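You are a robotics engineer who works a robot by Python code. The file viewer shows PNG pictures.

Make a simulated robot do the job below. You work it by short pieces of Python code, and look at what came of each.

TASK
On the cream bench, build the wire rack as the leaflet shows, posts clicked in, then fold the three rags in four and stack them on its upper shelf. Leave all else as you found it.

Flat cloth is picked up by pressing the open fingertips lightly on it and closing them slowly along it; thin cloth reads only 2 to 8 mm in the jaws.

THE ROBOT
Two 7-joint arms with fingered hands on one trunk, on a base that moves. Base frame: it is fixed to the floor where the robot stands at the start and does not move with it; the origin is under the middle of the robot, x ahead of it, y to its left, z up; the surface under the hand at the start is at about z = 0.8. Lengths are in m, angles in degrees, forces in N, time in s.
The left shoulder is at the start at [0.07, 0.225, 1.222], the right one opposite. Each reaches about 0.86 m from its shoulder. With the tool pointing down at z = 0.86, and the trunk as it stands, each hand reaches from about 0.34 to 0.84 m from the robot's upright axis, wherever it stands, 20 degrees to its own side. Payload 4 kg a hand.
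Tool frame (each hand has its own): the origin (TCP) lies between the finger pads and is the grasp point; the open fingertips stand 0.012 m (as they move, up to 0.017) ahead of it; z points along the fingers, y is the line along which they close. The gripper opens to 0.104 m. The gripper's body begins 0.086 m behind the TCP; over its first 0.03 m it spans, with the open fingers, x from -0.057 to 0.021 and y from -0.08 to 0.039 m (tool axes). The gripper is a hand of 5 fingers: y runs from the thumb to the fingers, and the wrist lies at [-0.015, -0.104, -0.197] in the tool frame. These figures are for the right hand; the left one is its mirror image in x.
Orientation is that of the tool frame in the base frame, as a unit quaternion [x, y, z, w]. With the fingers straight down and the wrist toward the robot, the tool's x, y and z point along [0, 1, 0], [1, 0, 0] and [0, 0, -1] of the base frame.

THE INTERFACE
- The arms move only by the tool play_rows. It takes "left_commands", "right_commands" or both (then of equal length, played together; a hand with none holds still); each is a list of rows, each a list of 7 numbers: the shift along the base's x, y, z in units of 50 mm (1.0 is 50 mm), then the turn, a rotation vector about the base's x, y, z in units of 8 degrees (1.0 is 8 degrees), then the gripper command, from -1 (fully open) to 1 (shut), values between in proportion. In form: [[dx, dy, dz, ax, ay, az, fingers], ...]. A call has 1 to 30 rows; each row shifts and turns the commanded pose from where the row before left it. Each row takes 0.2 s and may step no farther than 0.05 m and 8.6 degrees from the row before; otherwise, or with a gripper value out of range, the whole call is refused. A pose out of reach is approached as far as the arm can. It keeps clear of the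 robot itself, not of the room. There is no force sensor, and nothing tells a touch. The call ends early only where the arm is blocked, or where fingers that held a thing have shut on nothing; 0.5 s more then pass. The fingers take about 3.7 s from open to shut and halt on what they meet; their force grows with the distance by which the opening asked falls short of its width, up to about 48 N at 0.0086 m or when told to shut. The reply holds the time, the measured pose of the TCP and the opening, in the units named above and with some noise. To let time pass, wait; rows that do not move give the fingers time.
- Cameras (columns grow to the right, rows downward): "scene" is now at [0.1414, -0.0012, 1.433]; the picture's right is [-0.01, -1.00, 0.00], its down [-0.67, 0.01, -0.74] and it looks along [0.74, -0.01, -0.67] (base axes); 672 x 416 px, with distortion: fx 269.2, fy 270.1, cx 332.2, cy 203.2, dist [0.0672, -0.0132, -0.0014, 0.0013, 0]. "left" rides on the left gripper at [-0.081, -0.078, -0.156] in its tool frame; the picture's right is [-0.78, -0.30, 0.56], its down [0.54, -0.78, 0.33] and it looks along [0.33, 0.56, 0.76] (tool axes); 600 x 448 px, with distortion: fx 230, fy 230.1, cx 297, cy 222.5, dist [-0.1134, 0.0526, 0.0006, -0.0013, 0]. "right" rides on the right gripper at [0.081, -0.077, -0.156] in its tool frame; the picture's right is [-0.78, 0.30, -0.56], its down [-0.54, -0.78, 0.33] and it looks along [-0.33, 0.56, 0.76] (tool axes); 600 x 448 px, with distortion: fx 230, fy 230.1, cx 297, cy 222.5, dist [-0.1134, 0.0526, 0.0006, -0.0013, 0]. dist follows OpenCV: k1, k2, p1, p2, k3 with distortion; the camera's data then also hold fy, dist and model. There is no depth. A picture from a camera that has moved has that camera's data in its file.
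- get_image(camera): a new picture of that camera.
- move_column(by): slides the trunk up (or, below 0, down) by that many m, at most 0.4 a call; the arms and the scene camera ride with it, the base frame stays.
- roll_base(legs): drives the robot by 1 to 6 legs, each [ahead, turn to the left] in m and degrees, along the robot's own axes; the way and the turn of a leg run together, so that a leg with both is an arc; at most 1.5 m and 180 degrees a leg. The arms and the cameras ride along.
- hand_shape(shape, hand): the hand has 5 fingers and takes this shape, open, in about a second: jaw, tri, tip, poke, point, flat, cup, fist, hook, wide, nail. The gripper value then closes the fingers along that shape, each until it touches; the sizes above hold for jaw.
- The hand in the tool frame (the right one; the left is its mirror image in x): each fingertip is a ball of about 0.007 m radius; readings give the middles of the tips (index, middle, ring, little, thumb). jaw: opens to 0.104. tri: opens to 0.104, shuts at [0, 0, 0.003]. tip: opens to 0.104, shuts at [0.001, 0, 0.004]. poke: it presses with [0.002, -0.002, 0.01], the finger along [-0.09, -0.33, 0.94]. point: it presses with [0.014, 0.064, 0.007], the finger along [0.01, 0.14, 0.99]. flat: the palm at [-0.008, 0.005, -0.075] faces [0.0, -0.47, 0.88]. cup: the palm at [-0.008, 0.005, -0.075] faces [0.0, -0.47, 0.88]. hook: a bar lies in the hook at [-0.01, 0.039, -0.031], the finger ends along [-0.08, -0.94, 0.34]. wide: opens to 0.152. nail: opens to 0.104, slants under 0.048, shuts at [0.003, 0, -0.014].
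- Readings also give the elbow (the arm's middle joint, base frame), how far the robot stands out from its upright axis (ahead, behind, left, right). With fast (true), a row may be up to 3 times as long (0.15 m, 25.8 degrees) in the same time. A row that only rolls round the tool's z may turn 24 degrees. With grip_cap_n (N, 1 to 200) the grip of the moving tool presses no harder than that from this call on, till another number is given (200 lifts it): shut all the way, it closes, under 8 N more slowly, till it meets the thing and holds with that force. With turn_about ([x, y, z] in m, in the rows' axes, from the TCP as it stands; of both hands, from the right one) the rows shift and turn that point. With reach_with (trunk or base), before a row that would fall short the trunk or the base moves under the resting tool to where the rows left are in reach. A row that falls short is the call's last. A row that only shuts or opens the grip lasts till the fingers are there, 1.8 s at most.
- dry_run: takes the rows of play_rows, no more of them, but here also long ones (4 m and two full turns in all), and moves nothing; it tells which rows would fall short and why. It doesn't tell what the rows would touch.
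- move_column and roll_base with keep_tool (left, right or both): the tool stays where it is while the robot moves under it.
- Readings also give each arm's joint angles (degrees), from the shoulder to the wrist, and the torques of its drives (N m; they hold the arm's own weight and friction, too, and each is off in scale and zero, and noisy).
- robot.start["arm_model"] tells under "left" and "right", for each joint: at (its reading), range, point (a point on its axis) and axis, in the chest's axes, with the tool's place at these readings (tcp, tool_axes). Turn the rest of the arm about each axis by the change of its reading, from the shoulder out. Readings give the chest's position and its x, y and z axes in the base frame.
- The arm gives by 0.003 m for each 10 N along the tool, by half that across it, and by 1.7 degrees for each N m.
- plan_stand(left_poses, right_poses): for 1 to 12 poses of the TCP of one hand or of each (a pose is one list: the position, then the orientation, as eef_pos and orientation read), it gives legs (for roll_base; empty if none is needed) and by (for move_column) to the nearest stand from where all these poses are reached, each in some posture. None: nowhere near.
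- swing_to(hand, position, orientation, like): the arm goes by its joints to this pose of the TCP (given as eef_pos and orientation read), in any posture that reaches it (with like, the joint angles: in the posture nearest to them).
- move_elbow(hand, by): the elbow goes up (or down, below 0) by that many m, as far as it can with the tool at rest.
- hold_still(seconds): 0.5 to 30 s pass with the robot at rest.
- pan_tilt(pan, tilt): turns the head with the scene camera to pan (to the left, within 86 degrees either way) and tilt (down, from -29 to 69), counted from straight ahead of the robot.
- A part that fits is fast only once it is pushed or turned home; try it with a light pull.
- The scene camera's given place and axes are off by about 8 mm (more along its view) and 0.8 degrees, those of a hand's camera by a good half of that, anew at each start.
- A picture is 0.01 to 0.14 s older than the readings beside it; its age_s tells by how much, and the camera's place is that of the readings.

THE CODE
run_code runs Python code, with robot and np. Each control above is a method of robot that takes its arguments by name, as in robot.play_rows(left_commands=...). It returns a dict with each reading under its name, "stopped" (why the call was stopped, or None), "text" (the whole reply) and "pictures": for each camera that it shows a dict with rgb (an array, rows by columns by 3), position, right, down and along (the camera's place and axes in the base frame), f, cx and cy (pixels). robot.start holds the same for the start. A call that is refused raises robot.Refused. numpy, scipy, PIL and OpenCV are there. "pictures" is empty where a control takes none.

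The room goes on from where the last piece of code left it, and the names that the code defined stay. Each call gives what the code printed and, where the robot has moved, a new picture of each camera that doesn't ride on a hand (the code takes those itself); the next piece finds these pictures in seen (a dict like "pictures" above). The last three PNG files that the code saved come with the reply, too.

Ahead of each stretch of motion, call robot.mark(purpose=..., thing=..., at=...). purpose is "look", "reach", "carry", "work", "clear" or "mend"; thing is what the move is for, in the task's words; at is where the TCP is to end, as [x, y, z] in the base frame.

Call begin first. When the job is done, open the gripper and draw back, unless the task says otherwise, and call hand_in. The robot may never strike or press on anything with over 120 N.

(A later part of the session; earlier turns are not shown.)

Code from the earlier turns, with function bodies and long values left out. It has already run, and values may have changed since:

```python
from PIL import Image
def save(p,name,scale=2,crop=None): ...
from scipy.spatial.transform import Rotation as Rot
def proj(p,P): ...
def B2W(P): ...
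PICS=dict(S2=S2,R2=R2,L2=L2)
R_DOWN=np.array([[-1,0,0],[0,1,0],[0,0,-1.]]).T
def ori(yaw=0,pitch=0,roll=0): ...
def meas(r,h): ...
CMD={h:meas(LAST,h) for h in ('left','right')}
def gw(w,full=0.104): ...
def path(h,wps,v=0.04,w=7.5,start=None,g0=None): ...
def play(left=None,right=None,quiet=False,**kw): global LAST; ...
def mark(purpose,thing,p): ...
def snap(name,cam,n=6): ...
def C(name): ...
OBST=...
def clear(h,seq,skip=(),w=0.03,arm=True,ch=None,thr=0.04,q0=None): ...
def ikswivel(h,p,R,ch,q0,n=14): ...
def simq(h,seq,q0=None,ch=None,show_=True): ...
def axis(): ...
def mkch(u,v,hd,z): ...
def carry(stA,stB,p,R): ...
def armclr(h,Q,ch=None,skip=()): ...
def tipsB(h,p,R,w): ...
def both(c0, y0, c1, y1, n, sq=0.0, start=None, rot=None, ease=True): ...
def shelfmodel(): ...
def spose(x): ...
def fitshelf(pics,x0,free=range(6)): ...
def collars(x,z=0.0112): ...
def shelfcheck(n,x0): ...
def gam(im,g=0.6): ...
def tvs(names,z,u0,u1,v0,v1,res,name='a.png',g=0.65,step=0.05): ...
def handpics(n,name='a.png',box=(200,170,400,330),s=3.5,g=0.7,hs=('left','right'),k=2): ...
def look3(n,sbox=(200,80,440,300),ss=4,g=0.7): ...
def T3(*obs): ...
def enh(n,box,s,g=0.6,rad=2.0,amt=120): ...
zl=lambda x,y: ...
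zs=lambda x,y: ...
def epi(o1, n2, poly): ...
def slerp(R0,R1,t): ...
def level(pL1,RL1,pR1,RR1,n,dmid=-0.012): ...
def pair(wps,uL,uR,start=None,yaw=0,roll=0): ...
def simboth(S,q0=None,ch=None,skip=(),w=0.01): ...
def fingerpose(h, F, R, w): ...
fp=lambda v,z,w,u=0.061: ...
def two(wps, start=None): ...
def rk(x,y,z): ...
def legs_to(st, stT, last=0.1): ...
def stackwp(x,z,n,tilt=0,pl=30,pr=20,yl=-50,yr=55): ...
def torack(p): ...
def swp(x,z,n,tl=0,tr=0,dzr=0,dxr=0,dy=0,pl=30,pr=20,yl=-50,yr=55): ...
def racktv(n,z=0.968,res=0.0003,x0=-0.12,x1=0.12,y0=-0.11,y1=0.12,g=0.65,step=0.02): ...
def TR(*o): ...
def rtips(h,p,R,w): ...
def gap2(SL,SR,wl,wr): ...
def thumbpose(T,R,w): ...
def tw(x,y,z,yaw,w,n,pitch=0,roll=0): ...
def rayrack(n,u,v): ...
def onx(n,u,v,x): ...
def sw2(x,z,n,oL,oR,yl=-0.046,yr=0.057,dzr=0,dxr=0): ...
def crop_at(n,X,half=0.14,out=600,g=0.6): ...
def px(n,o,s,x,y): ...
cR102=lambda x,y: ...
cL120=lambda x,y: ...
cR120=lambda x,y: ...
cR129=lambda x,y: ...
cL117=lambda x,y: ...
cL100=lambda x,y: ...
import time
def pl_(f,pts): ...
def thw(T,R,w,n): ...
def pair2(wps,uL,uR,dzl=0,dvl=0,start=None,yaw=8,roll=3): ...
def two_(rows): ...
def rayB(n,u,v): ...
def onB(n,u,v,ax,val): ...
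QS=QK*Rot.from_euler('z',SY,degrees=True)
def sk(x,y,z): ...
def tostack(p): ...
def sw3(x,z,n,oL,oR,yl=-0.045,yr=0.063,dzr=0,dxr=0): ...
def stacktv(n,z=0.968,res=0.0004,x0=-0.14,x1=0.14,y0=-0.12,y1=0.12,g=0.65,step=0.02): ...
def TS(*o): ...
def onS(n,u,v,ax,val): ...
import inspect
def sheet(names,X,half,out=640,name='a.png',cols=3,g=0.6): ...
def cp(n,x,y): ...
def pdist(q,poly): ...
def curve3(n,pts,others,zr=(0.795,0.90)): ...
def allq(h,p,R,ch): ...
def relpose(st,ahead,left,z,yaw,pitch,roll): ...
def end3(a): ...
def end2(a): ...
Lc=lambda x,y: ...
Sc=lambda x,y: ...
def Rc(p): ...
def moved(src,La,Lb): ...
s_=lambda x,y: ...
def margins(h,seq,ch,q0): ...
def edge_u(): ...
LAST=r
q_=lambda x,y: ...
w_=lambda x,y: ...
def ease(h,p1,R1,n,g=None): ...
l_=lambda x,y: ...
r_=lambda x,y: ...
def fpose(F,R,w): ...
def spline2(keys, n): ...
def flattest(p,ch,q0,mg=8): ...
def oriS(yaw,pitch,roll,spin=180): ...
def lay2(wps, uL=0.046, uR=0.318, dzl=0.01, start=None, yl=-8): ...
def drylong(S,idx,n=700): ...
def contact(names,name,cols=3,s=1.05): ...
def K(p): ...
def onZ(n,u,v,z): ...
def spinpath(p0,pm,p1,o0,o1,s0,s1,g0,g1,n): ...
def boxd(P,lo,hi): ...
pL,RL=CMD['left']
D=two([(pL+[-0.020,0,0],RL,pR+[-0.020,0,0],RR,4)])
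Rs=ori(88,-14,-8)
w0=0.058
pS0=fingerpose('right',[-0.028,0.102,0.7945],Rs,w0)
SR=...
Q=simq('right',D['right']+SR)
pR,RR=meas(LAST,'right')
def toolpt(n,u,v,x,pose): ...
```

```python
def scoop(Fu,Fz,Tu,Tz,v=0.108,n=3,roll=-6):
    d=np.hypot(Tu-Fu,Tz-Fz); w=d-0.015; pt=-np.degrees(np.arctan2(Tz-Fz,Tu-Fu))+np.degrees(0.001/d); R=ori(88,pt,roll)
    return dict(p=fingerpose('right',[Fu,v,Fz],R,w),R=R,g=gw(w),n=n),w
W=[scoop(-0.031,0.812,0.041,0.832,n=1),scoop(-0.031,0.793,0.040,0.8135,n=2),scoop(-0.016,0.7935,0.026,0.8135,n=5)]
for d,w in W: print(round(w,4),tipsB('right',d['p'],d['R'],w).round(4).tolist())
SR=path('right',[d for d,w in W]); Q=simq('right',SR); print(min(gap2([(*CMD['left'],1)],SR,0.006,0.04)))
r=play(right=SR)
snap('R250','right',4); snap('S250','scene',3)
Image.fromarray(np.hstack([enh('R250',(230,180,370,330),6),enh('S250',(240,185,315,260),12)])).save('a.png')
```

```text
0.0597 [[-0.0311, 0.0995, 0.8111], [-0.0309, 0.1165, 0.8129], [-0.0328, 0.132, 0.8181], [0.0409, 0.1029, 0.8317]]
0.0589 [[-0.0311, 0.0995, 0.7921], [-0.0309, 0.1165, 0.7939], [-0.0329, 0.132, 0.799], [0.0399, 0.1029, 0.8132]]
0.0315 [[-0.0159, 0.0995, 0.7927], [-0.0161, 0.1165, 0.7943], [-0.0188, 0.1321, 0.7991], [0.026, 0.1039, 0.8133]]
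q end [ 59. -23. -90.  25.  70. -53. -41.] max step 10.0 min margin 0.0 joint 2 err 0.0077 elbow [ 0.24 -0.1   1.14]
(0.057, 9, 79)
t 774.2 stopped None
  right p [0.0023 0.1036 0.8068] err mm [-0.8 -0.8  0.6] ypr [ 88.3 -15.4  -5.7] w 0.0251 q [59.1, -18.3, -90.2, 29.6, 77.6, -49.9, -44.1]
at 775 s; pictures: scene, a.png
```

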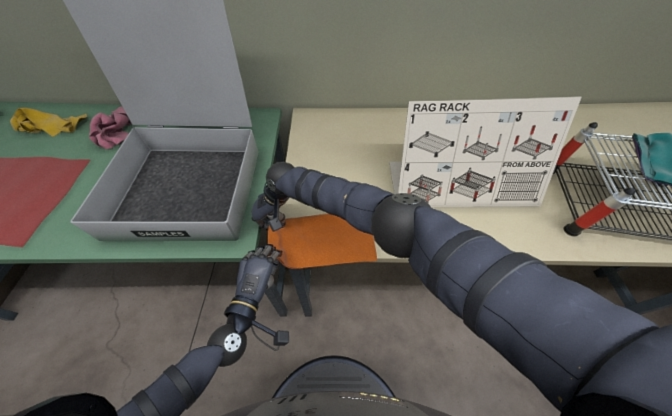

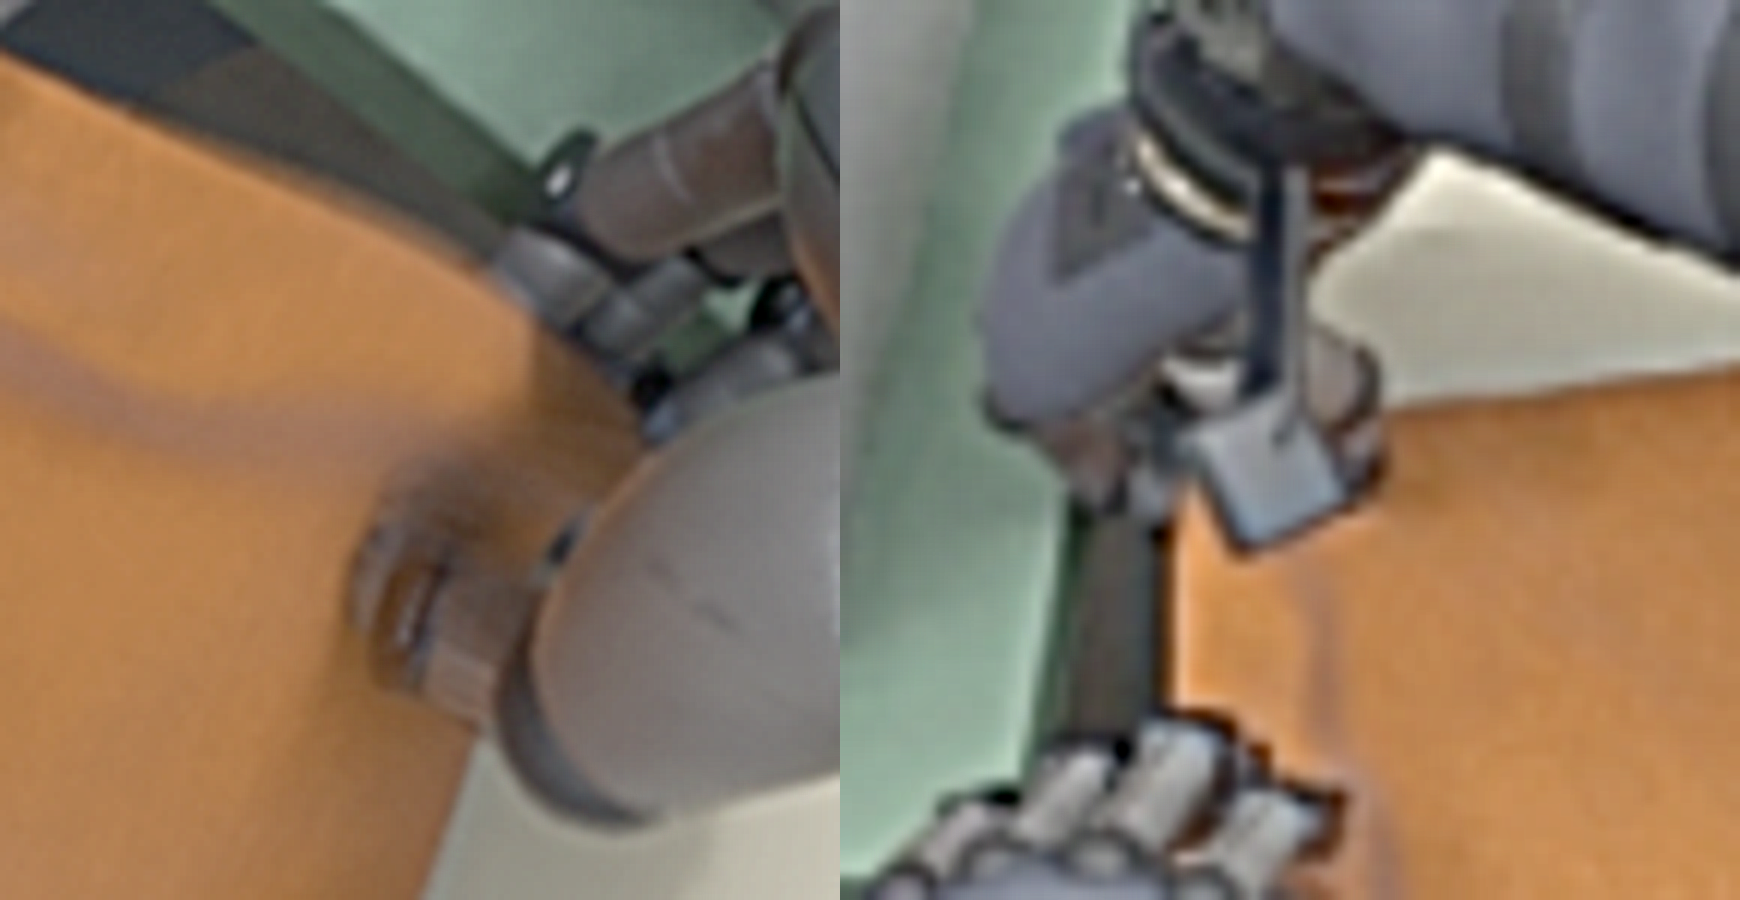

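```python
print(LAST['text'][:1500])
snap('R251','right',4); snap('S251','scene',3); snap('L251','left',3)
Image.fromarray(np.hstack([enh('R251',(230,180,370,330),6),enh('S251',(240,185,315,260),12)])).save('a.png')
save(gam(C('L251')['rgb'],0.7),'l.png',6,(200,150,400,320))
print(C('R251')['position'],C('R250')['position'])
```

```text
time: 774.2
left_eef_pos: [0.2657, 0.0876, 0.8237]
left_orientation: [0.498, 0.773, 0.332, 0.212]
left_gripper_width: 0.0065
left_shape: jaw
left_fingertips: [[-0.0074, 0.0105, 0.0038], [0.0107, 0.01, 0.0028], [0.0279, 0.0052, 0.0002], [0.0428, 0.0065, -0.012], [-0.002, -0.0032, 0.0018]]
left_joint angles: [-18.3, 30.8, -35.0, 101.0, 76.8, 29.8, -56.8]
left_joint torques: [1.54, 3.55, 4.15, 4.51, -0.47, 0.43, -0.12]
left_elbow: [-0.217, 0.018, 1.017]
right_eef_pos: [0.3459, 0.1605, 0.8068]
right_orientation: [-0.301, 0.943, -0.113, 0.087]
right_gripper_width: 0.0251
right_shape: jaw
right_fingertips: [[0.0055, 0.0129, 0.0022], [-0.0113, 0.0168, 0.0024], [-0.0277, 0.0197, -0.0004], [-0.0431, 0.0214, -0.0122], [0.0019, -0.001, -0.0039]]
right_joint angles: [59.1, -18.3, -90.2, 29.6, 77.6, -49.9, -44.1]
right_joint torques: [22.42, -3.02, 3.71, 2.86, -0.05, 0.45, 0.0]
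right_elbow: [0.346, -0.17, 1.14]
right joints allow a turn about the tool's z of: [60.0, 0.0]
trunk travel left (down, up): [-0.792, 0.148]
robot x, y, heading: [0.0181, -0.286, 37.0]
stands out: [0.59, 0.27, 0.46, 0.31]
chest position: [0.0165, -0.2864, 1.2972]
chest axes: [[0.8027, 0.5964, 0.0002], [-0.5964, 0.8027, -0.0003], [-0.0003, 0.0002, 1.0]]
head pan, tilt: [0.0, 54.9]
[0.2856 0.076  0.9707] [0.2857 0.076  0.9704]
at 775 s; pictures: a.png, l.png
```

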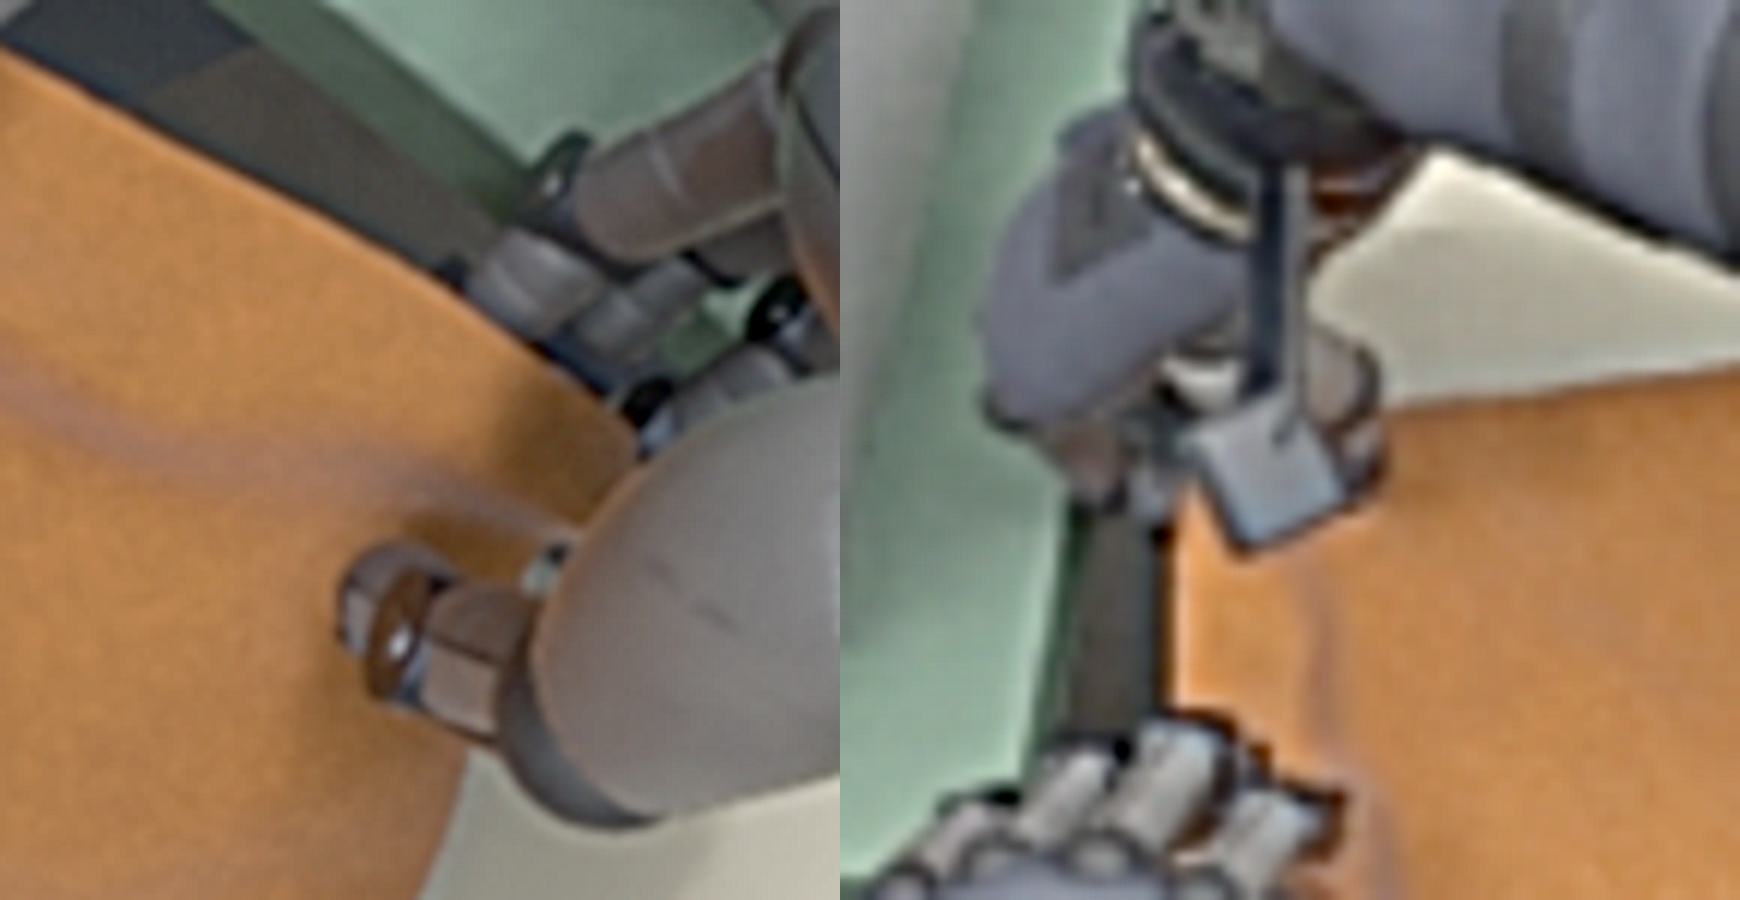

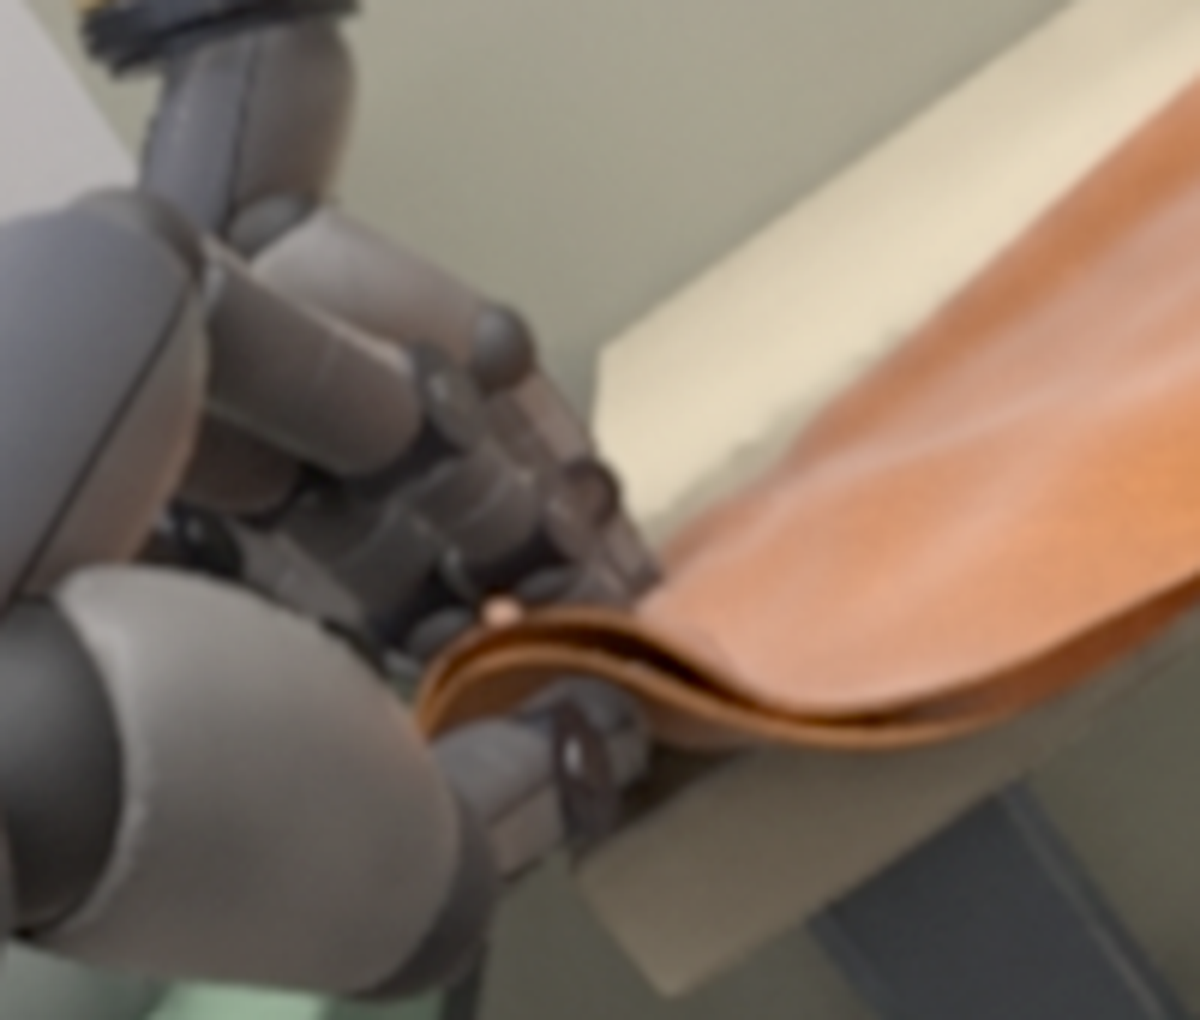

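```python
W=[scoop(-0.0165,0.8025,0.025,0.815,n=2,v=0.107),scoop(-0.0115,0.806,0.017,0.8145,n=3,v=0.107),scoop(-0.008,0.809,0.0115,0.8145,n=2,v=0.107)]
for d,w in W: print(round(w,4),tipsB('right',d['p'],d['R'],w).round(4).tolist())
SR=path('right',[d for d,w in W]+[dict(g=1,gnow=True,n=2)])
r=play(right=SR,grip_cap_n=20); print(r['right_fingertips'])
snap('R252','right',3); snap('S252','scene',3)
Image.fromarray(np.hstack([enh('R252',(230,180,370,330),6),enh('S252',(240,185,315,260),12)])).save('a.png')
```

```text
0.0283 [[-0.0166, 0.0985, 0.8016], [-0.0164, 0.1155, 0.8034], [-0.0184, 0.131, 0.8085], [0.025, 0.103, 0.8147]]
0.0147 [[-0.0116, 0.0985, 0.8051], [-0.0114, 0.1155, 0.8069], [-0.0133, 0.131, 0.8121], [0.017, 0.1034, 0.8142]]
0.0053 [[-0.0081, 0.0985, 0.8081], [-0.0079, 0.1155, 0.8099], [-0.0096, 0.131, 0.8151], [0.0115, 0.1037, 0.8142]]
t 777.7 stopped None
  right p [0.001  0.1029 0.8143] err mm [ 0.5 -0.9 -0.5] ypr [88.  -4.1 -5.8] w 0.0057 q [56.7, -8.3, -86.0, 43.8, 79.1, -43.2, -44.7]
[[0.0057, 0.0101, 0.0037], [-0.0105, 0.0078, 0.003], [-0.0271, 0.0045, 0.0002], [-0.0428, 0.0052, -0.0116], [0.0028, -0.0031, 0.0003]]
at 778 s; pictures: scene, a.png
```

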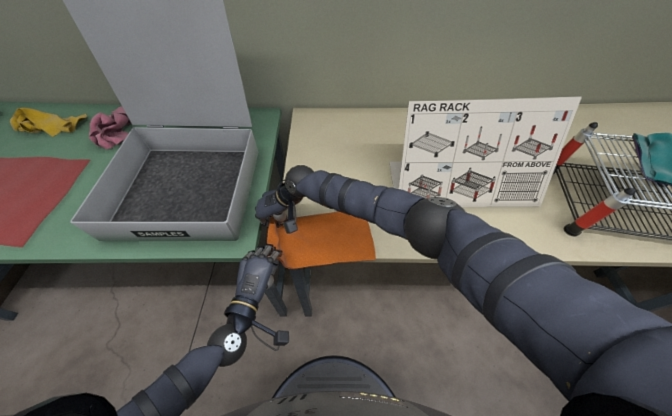

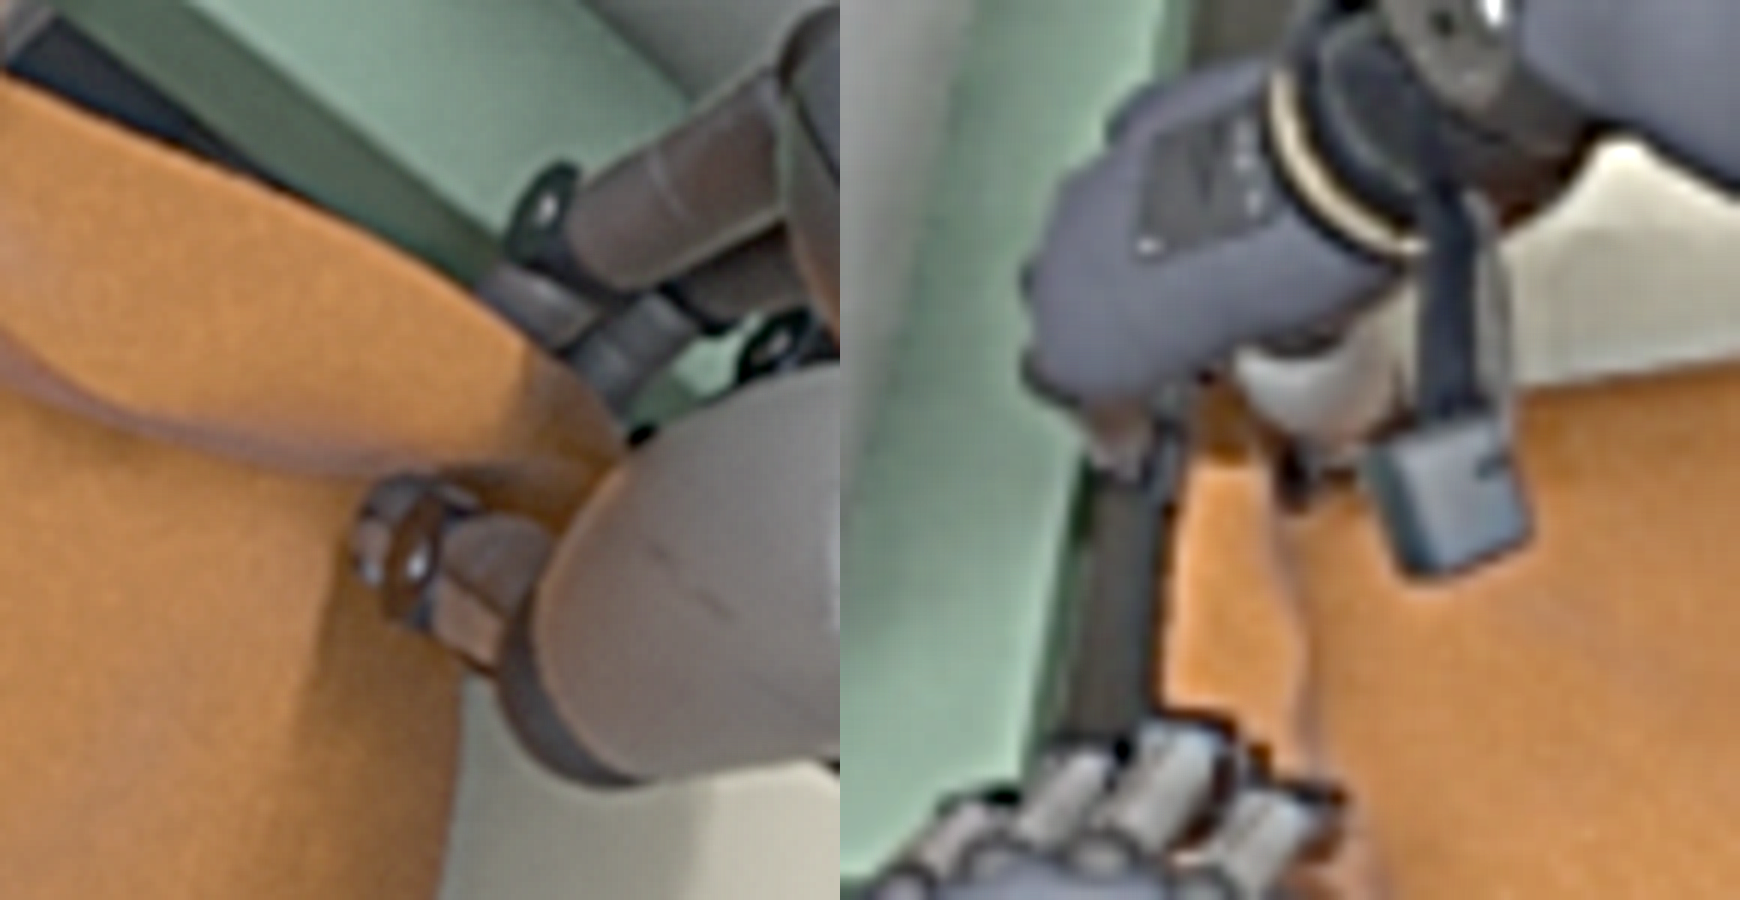

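```python
CMD['right']=meas(LAST,'right')
tvs(['S252'],0.805,-0.06,0.36,-0.06,0.20,0.0004,'s.png')
print(QS.as_euler('zyx',degrees=True), sk(0,0,0))
W=[([0.075,0.005,0.89],ori(-28,38,8),[0.065,0.115,0.89],ori(85,2,-4),4),([0.17,0.03,1.005],ori(-45,28,15),[0.165,0.141,1.005],ori(82,8,-2),5),([0.28,0.055,1.14],ori(-56,22,18),[0.28,0.166,1.14],ori(80,12,0),5)]
SP=two(W); Q=simboth(SP); print(gap2(SP['left'],SP['right'],0.006,0.006))
st=axis(); stS=(0.8185,-0.306,-20.4,1.44)
E={h:carry((*st,1.297),stS,*SP[h][-1][:2]) for h in SP}
for h in E: print(h,tostack(E[h][0]).round(3),((QS.inv()*E[h][1])*Rot.from_matrix(R_DOWN).inv()).as_euler('ZXY',degrees=True).round(0))
ch=mkch(*stS)
Y=dict(yl=-0.050,yr=0.061)
WS=[sw3(0.105,1.258,3,(-58,22,17),(80,12,0),**Y),sw3(0.06,1.257,3,(-60,20,16),(80,12,0),**Y),sw3(0.015,1.238,4,(-62,18,16),(80,12,0),**Y),sw3(-0.032,1.178,5,(-66,14,16),(80,14,0),**Y),sw3(-0.083,1.113,5,(-70,8,15),(80,18,0),**Y),
    sw3(-0.02,1.06,5,(-76,-2,14),(80,25,-2),**Y),sw3(0.025,1.018,4,(-80,-8,13),(80,29,-3),**Y),sw3(0.05,1.003,3,(-80,-10,13),(80,29,-3),**Y),sw3(0.095,1.003,3,(-80,-10,13),(80,29,-3),**Y)]
SS=two(WS,start=E); Q2=simboth(SS,q0=Q,ch=ch); print(min(gap2(SS['left'],SS['right'],0.006,0.006)))
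for h in Q2: print(Q2[h][::5].round(0))
```

```text
[-20.4   0.   -0. ] [1.0032 0.1906 0.    ]
q end [ 145.  -13. -147.  117.  164.   31.  -16.] max step 49.0 min margin 0.0 joint 3 err 0.0211 elbow [ 0.02 -0.16  1.55]
arm clearance {}
clearance (m,row,sphere of 84): {'bench': (0.0235, 0, 68)} q end 
q end [ 74.  40. -62.  81. 108. -69. -45.] max step 8.0 min margin 20.0 joint 2 err 0.0 elbow [ 0.59 -0.1   1.23]
arm clearance {}
clearance (m,row,sphere of 84): {'bench': (0.0211, 0, 0)} q end 
gap 0.056 14 14
[(0.063, 21, 75), (0.063, 21, 75), (0.062, 21, 75), (0.061, 21, 74), (0.06, 21, 74), (0.06, 21, 74), (0.059, 21, 74), (0.058, 21, 74), (0.058, 55, 9), (0.057, 55, 9), (0.057, 55, 9), (0.057, 55, 9), (0.057, 55, 9), (0.057, 55, 9)]
left [ 0.118 -0.051  1.283] [-57.  22.  18.]
right [0.119 0.06  1.283] [79. 12.  0.]
q end [  96.   -7. -147.   83.  164.    2.  -66.] max step 4.0 min margin 0.0 joint 3 err 0.0193 elbow [0.8  0.13 1.46]
arm clearance {}
clearance (m,row,sphere of 84): {'rack': (0.0307, 31, 0)} q end 
q end [ 40.  26. -50.  56. 118. -56. -95.] max step 5.0 min margin 38.0 joint 2 err 0.0 elbow [ 1.25 -0.17  1.22]
arm clearance {}
clearance (m,row,sphere of 84): {'rack': (0.0286, 34, 68), 'postFR': (0.0378, 34, 51)} q end 
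gap 0.031 35 35
(0.032, 55, 75)
[[ 145.  -13. -147.  117.  164.   31.  -16.]
 [ 136.    0. -147.  123.  164.   36.  -34.]
 [ 130.   16. -147.  126.  164.   32.  -52.]
 [ 119.   26. -147.  124.  164.   27.  -69.]
 [ 110.   34. -147.  118.  164.   18.  -84.]
 [ 104.   16. -147.  106.  164.   13.  -77.]
 [  98.    4. -147.   93.  164.    6.  -73.]
 [  96.   -7. -147.   83.  164.    2.  -66.]]
[[ 74.  40. -62.  81. 108. -69. -45.]
 [ 73.  36. -64.  82. 105. -64. -42.]
 [ 72.  29. -67.  81. 100. -60. -38.]
 [ 67.  23. -70.  76.  97. -53. -40.]
 [ 60.  15. -70.  67.  97. -45. -49.]
 [ 49.  21. -61.  66. 106. -44. -70.]
 [ 42.  22. -53.  59. 115. -49. -89.]
 [ 40.  26. -50.  56. 118. -56. -95.]]
at 778 s; pictures: s.png
```

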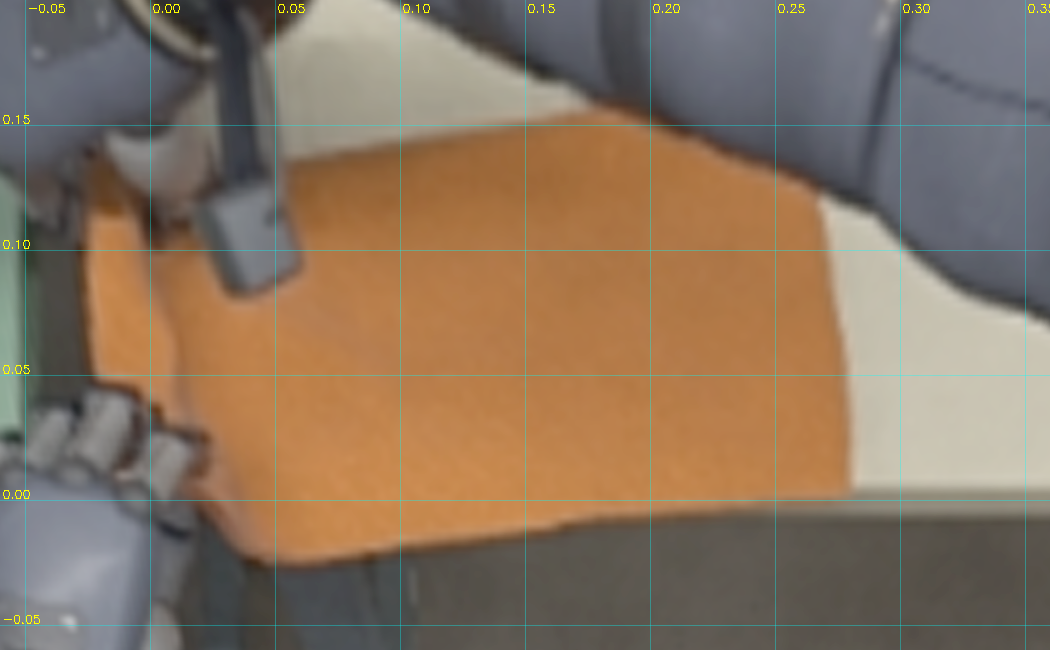

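```python
print(Q['left'].round(0))
print(drylong(SP,list(range(14)),300))
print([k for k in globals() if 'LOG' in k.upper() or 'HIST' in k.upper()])
for n in ('L179','L183','L185','L191'): print(n, [k for k in PICS[n] if k!='rgb'] if n=='L179' else '')
ch0=mkch(*axis(),1.297)
for i in (3,8,13):
    s=ikswivel('left',SP['left'][i][0],SP['left'][i][1],ch0,np.array([40,30,-60,100,90,-20,-50]),10)
    print(i); print(np.array(s).round(0))
```

```text
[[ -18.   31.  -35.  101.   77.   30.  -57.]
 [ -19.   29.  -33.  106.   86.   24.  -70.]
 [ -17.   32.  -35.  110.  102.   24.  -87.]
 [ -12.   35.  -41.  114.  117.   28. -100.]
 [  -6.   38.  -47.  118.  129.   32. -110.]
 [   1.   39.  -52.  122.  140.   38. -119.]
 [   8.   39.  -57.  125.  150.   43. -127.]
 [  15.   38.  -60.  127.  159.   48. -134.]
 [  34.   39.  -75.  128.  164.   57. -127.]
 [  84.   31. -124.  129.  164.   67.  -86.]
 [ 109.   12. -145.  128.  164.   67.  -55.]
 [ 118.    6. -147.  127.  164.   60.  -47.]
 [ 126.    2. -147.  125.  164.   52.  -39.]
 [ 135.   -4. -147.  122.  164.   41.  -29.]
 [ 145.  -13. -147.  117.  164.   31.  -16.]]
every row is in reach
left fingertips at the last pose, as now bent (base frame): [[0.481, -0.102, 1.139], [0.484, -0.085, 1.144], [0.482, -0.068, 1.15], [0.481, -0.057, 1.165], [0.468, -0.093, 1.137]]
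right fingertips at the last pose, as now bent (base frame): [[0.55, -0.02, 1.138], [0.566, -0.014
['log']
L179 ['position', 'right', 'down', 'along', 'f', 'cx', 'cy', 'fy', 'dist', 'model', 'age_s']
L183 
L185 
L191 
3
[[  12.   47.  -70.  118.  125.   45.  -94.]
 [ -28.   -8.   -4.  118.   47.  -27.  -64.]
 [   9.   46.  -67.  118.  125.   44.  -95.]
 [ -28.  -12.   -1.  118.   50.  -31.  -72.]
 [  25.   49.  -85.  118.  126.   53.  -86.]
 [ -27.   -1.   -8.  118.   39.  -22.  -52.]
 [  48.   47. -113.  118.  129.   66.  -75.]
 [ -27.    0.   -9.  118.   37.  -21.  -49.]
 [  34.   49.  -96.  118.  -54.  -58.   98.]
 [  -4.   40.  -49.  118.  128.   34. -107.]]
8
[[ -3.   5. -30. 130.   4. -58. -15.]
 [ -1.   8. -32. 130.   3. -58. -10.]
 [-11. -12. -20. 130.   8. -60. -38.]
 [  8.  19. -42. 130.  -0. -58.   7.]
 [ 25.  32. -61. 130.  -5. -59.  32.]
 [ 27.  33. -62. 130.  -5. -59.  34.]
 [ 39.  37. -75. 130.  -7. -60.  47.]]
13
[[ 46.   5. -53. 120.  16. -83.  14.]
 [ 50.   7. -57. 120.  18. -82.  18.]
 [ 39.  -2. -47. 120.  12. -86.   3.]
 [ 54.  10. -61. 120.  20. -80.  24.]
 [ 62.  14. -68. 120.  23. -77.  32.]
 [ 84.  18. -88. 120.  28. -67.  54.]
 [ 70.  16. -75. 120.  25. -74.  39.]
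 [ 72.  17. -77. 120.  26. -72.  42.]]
at 778 s; pictures: scene
```

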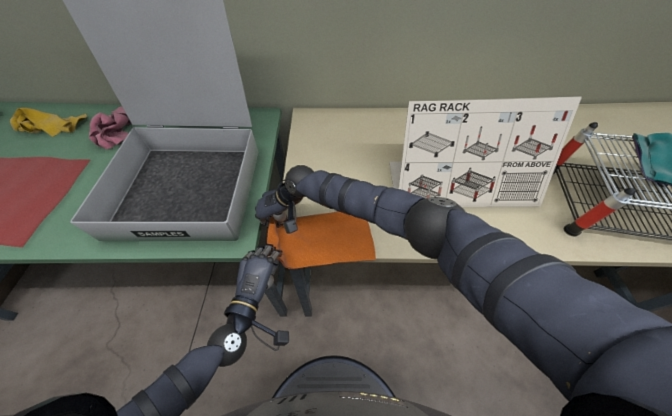

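```python
stN=(*axis(),1.297)
def mapback(S,stA,stB): return {h:[(*carry(stA,stB,p,R),g) for p,R,g in S[h]] for h in S}
SM=mapback(SS,stS,stN); ALL={h:SP[h]+SM[h] for h in SP}
print(drylong(ALL,list(range(14))+[14+i for i in (2,5,9,14,19,24,28,31,34)],600))
contact(['S179','S183','S185','S191','S192','S193'],'a.png')
```

```text
every row is in reach
left fingertips at the last pose, as now bent (base frame): [[0.462, -0.085, 0.853], [0.474, -0.072, 0.858], [0.482, -0.058, 0.865], [0.493, -0.053, 0.88], [0.454, -0.072, 0.859]]
right fingertips at the last pose, as now bent (base frame): [[0.537, 0.0, 0.861], [0.553, 0.006, 0.862], [0.569, 0.009, 0.864], [0.585, 0.011, 0.875], [0.546, -0.01, 0.858]]
at 778 s; pictures: scene, a.png
```

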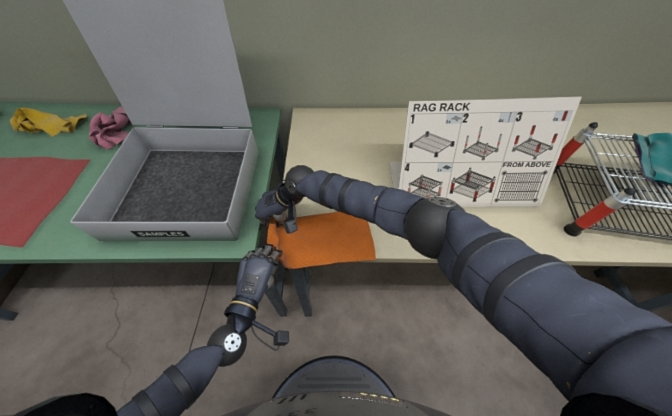

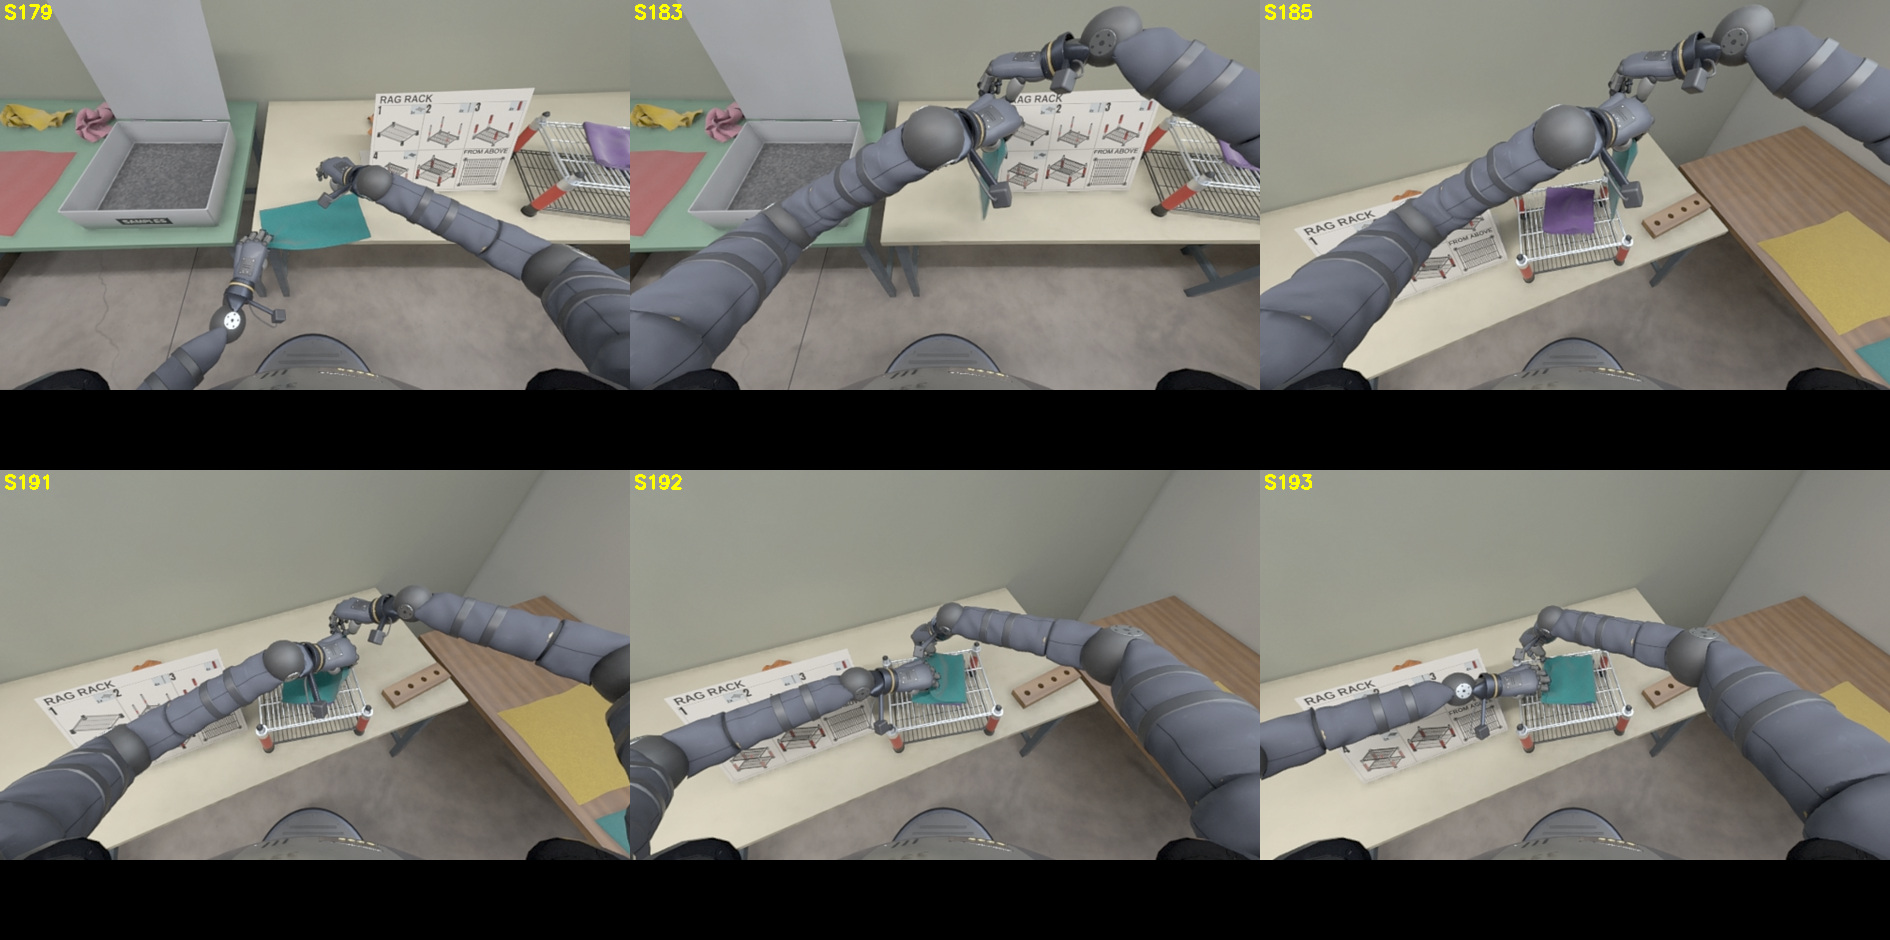

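```python
W=[([0.075,0.005,0.89],ori(-28,38,8),[0.064,0.115,0.89],ori(85,2,-4),4),([0.17,0.03,1.005],ori(-45,28,15),[0.165,0.141,1.005],ori(82,8,-2),5),([0.275,0.055,1.16],ori(-56,22,18),[0.275,0.166,1.16],ori(80,12,0),6)]
SP=two(W); print(drylong(SP,list(range(15)),30))
mark('carry','orange rag',[0.275,0.11,1.16])
r=play(**SP); time.sleep(1.5); look3(253,(300,60,500,290),4.5)
```

```text
every row is in reach
left fin
t 783.3 stopped None
  left p [0.2754 0.0547 1.1599] err mm [ 0.4 -0.3 -0.1] ypr [-56.1  21.9  18.1] w 0.0065 q [51.2, 5.8, -54.0, 120.1, 20.0, -84.7, 16.6]
  right p [0.2757 0.1655 1.1587] err mm [ 0.7 -0.5 -1.3] ypr [80.2 12.  -0.2] w 0.0008 q [77.3, 39.6, -63.6, 81.4, 109.8, -69.2, -43.7]
at 786 s; pictures: scene, s.png, l.png, r.png
```

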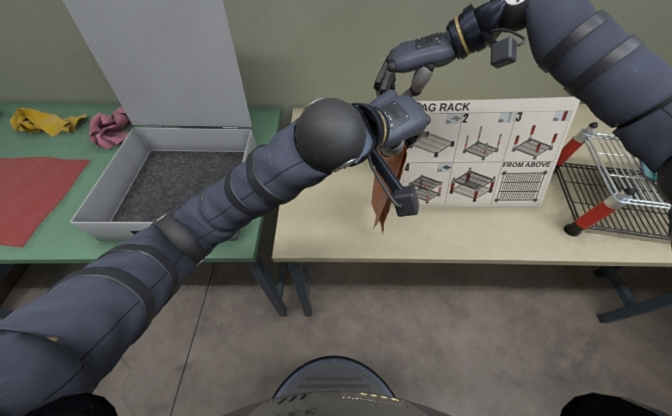

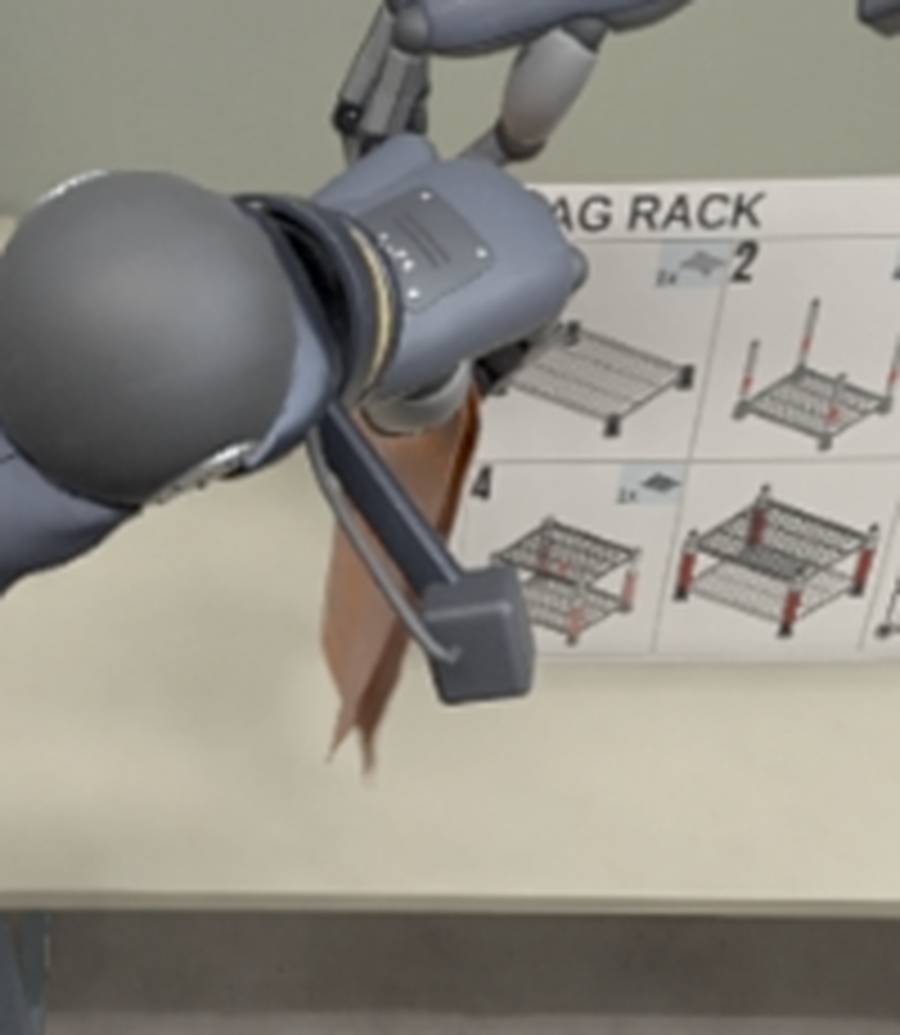

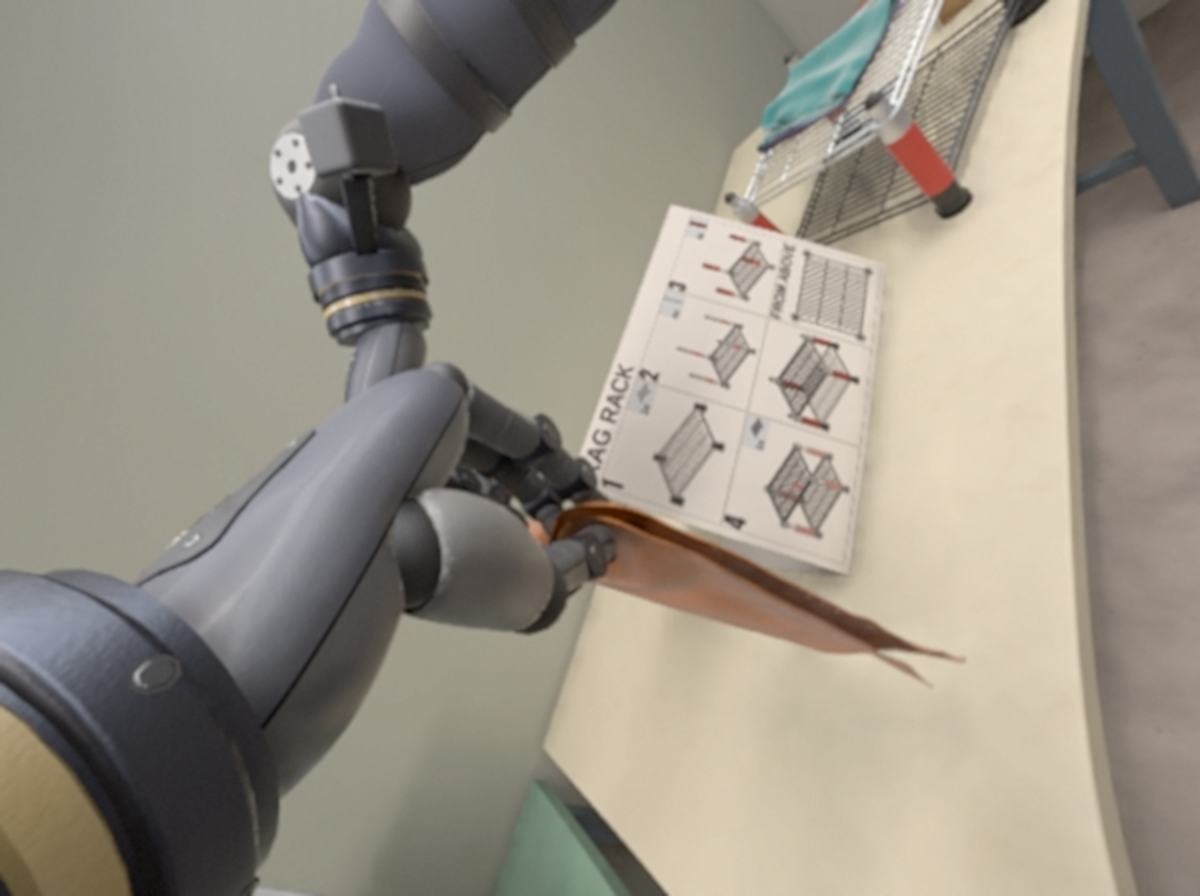

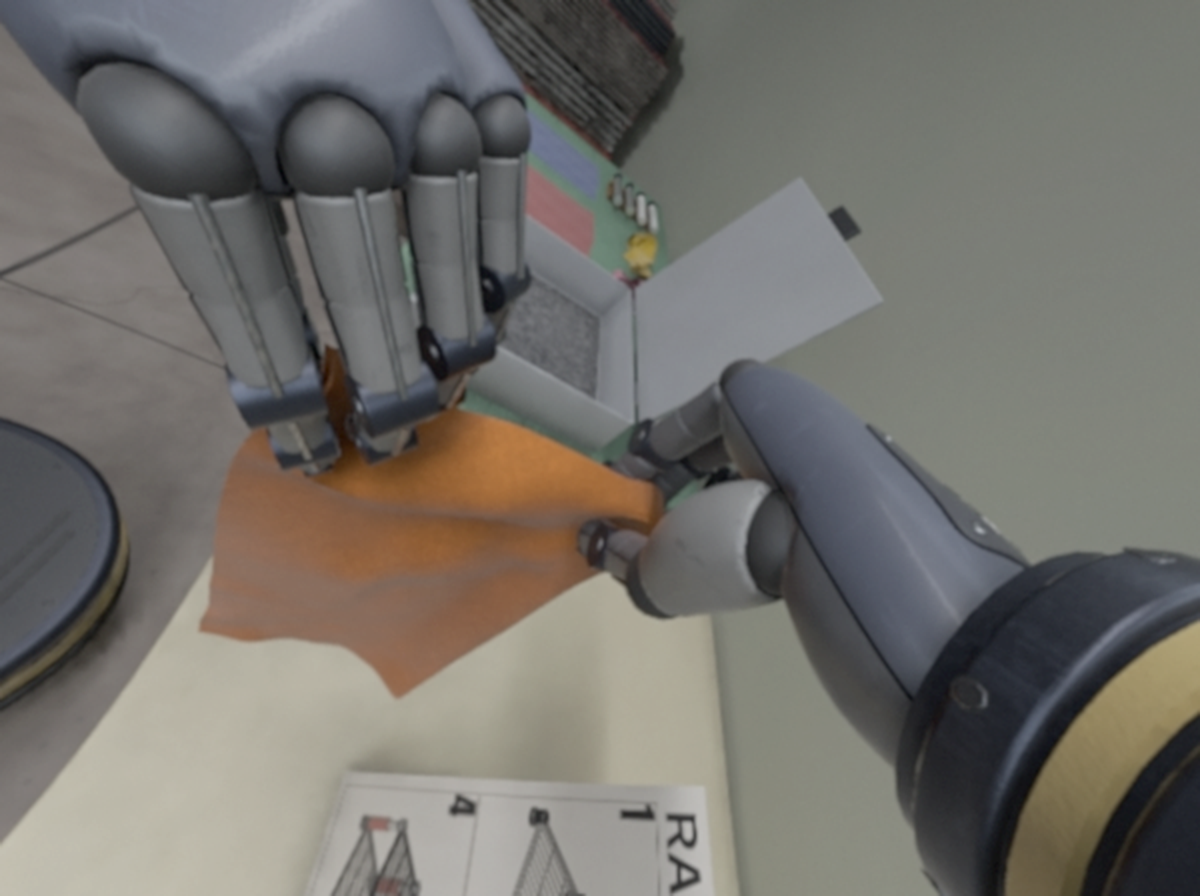

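```python
print(r['right_fingertips'],r['left_fingertips'])
snap('R254','right',5); snap('L254','left',4); snap('S254','scene',4)
Image.fromarray(np.hstack([enh('R254',(215,185,365,315),6),enh('L254',(230,215,360,345),6)])).save('a.png')
print('near foot (top layer)',T3(('S254',300+368/4.5,60+780/4.5),('L254',482,330),('R254',100.5,315)))
print('near foot (other layer)',T3(('S254',300+328/4.5,60+762/4.5),('L254',466,343)))
print('crease foot',T3(('S254',300+323/4.5,60+645/4.5),('R254',199,348.5)))
```

```text
[[0.0063, 0.0082, 0.0038], [-0.012, 0.0066, 0.0043], [-0.0267, 0.0022, 0.0], [-0.0429, 0.003, -0.0119], [0.0006, -0.0036, 0.0014]] [[-0.0074, 0.0105, 0.0038], [0.0105, 0.01, 0.0032], [0.0279, 0.0052, 0.0002], [0.0428, 0.0065, -0.012], [-0.0032, -0.0048, 0.0008]]
near foot (top layer) (array([0.2905, 0.0351, 0.8851]), [[0.3, 0.7], [-2.4, 0.3], [-0.6, 0.2]])
near foot (other layer) (array([0.271 , 0.0561, 0.8712]), [[0.2, 0.2], [-0.4, 0.2]])
crease foot (array([0.2921, 0.2109, 0.7699]), [[0.1, 0.1], [0.1, -0.1]])
at 786 s; pictures: a.png
```

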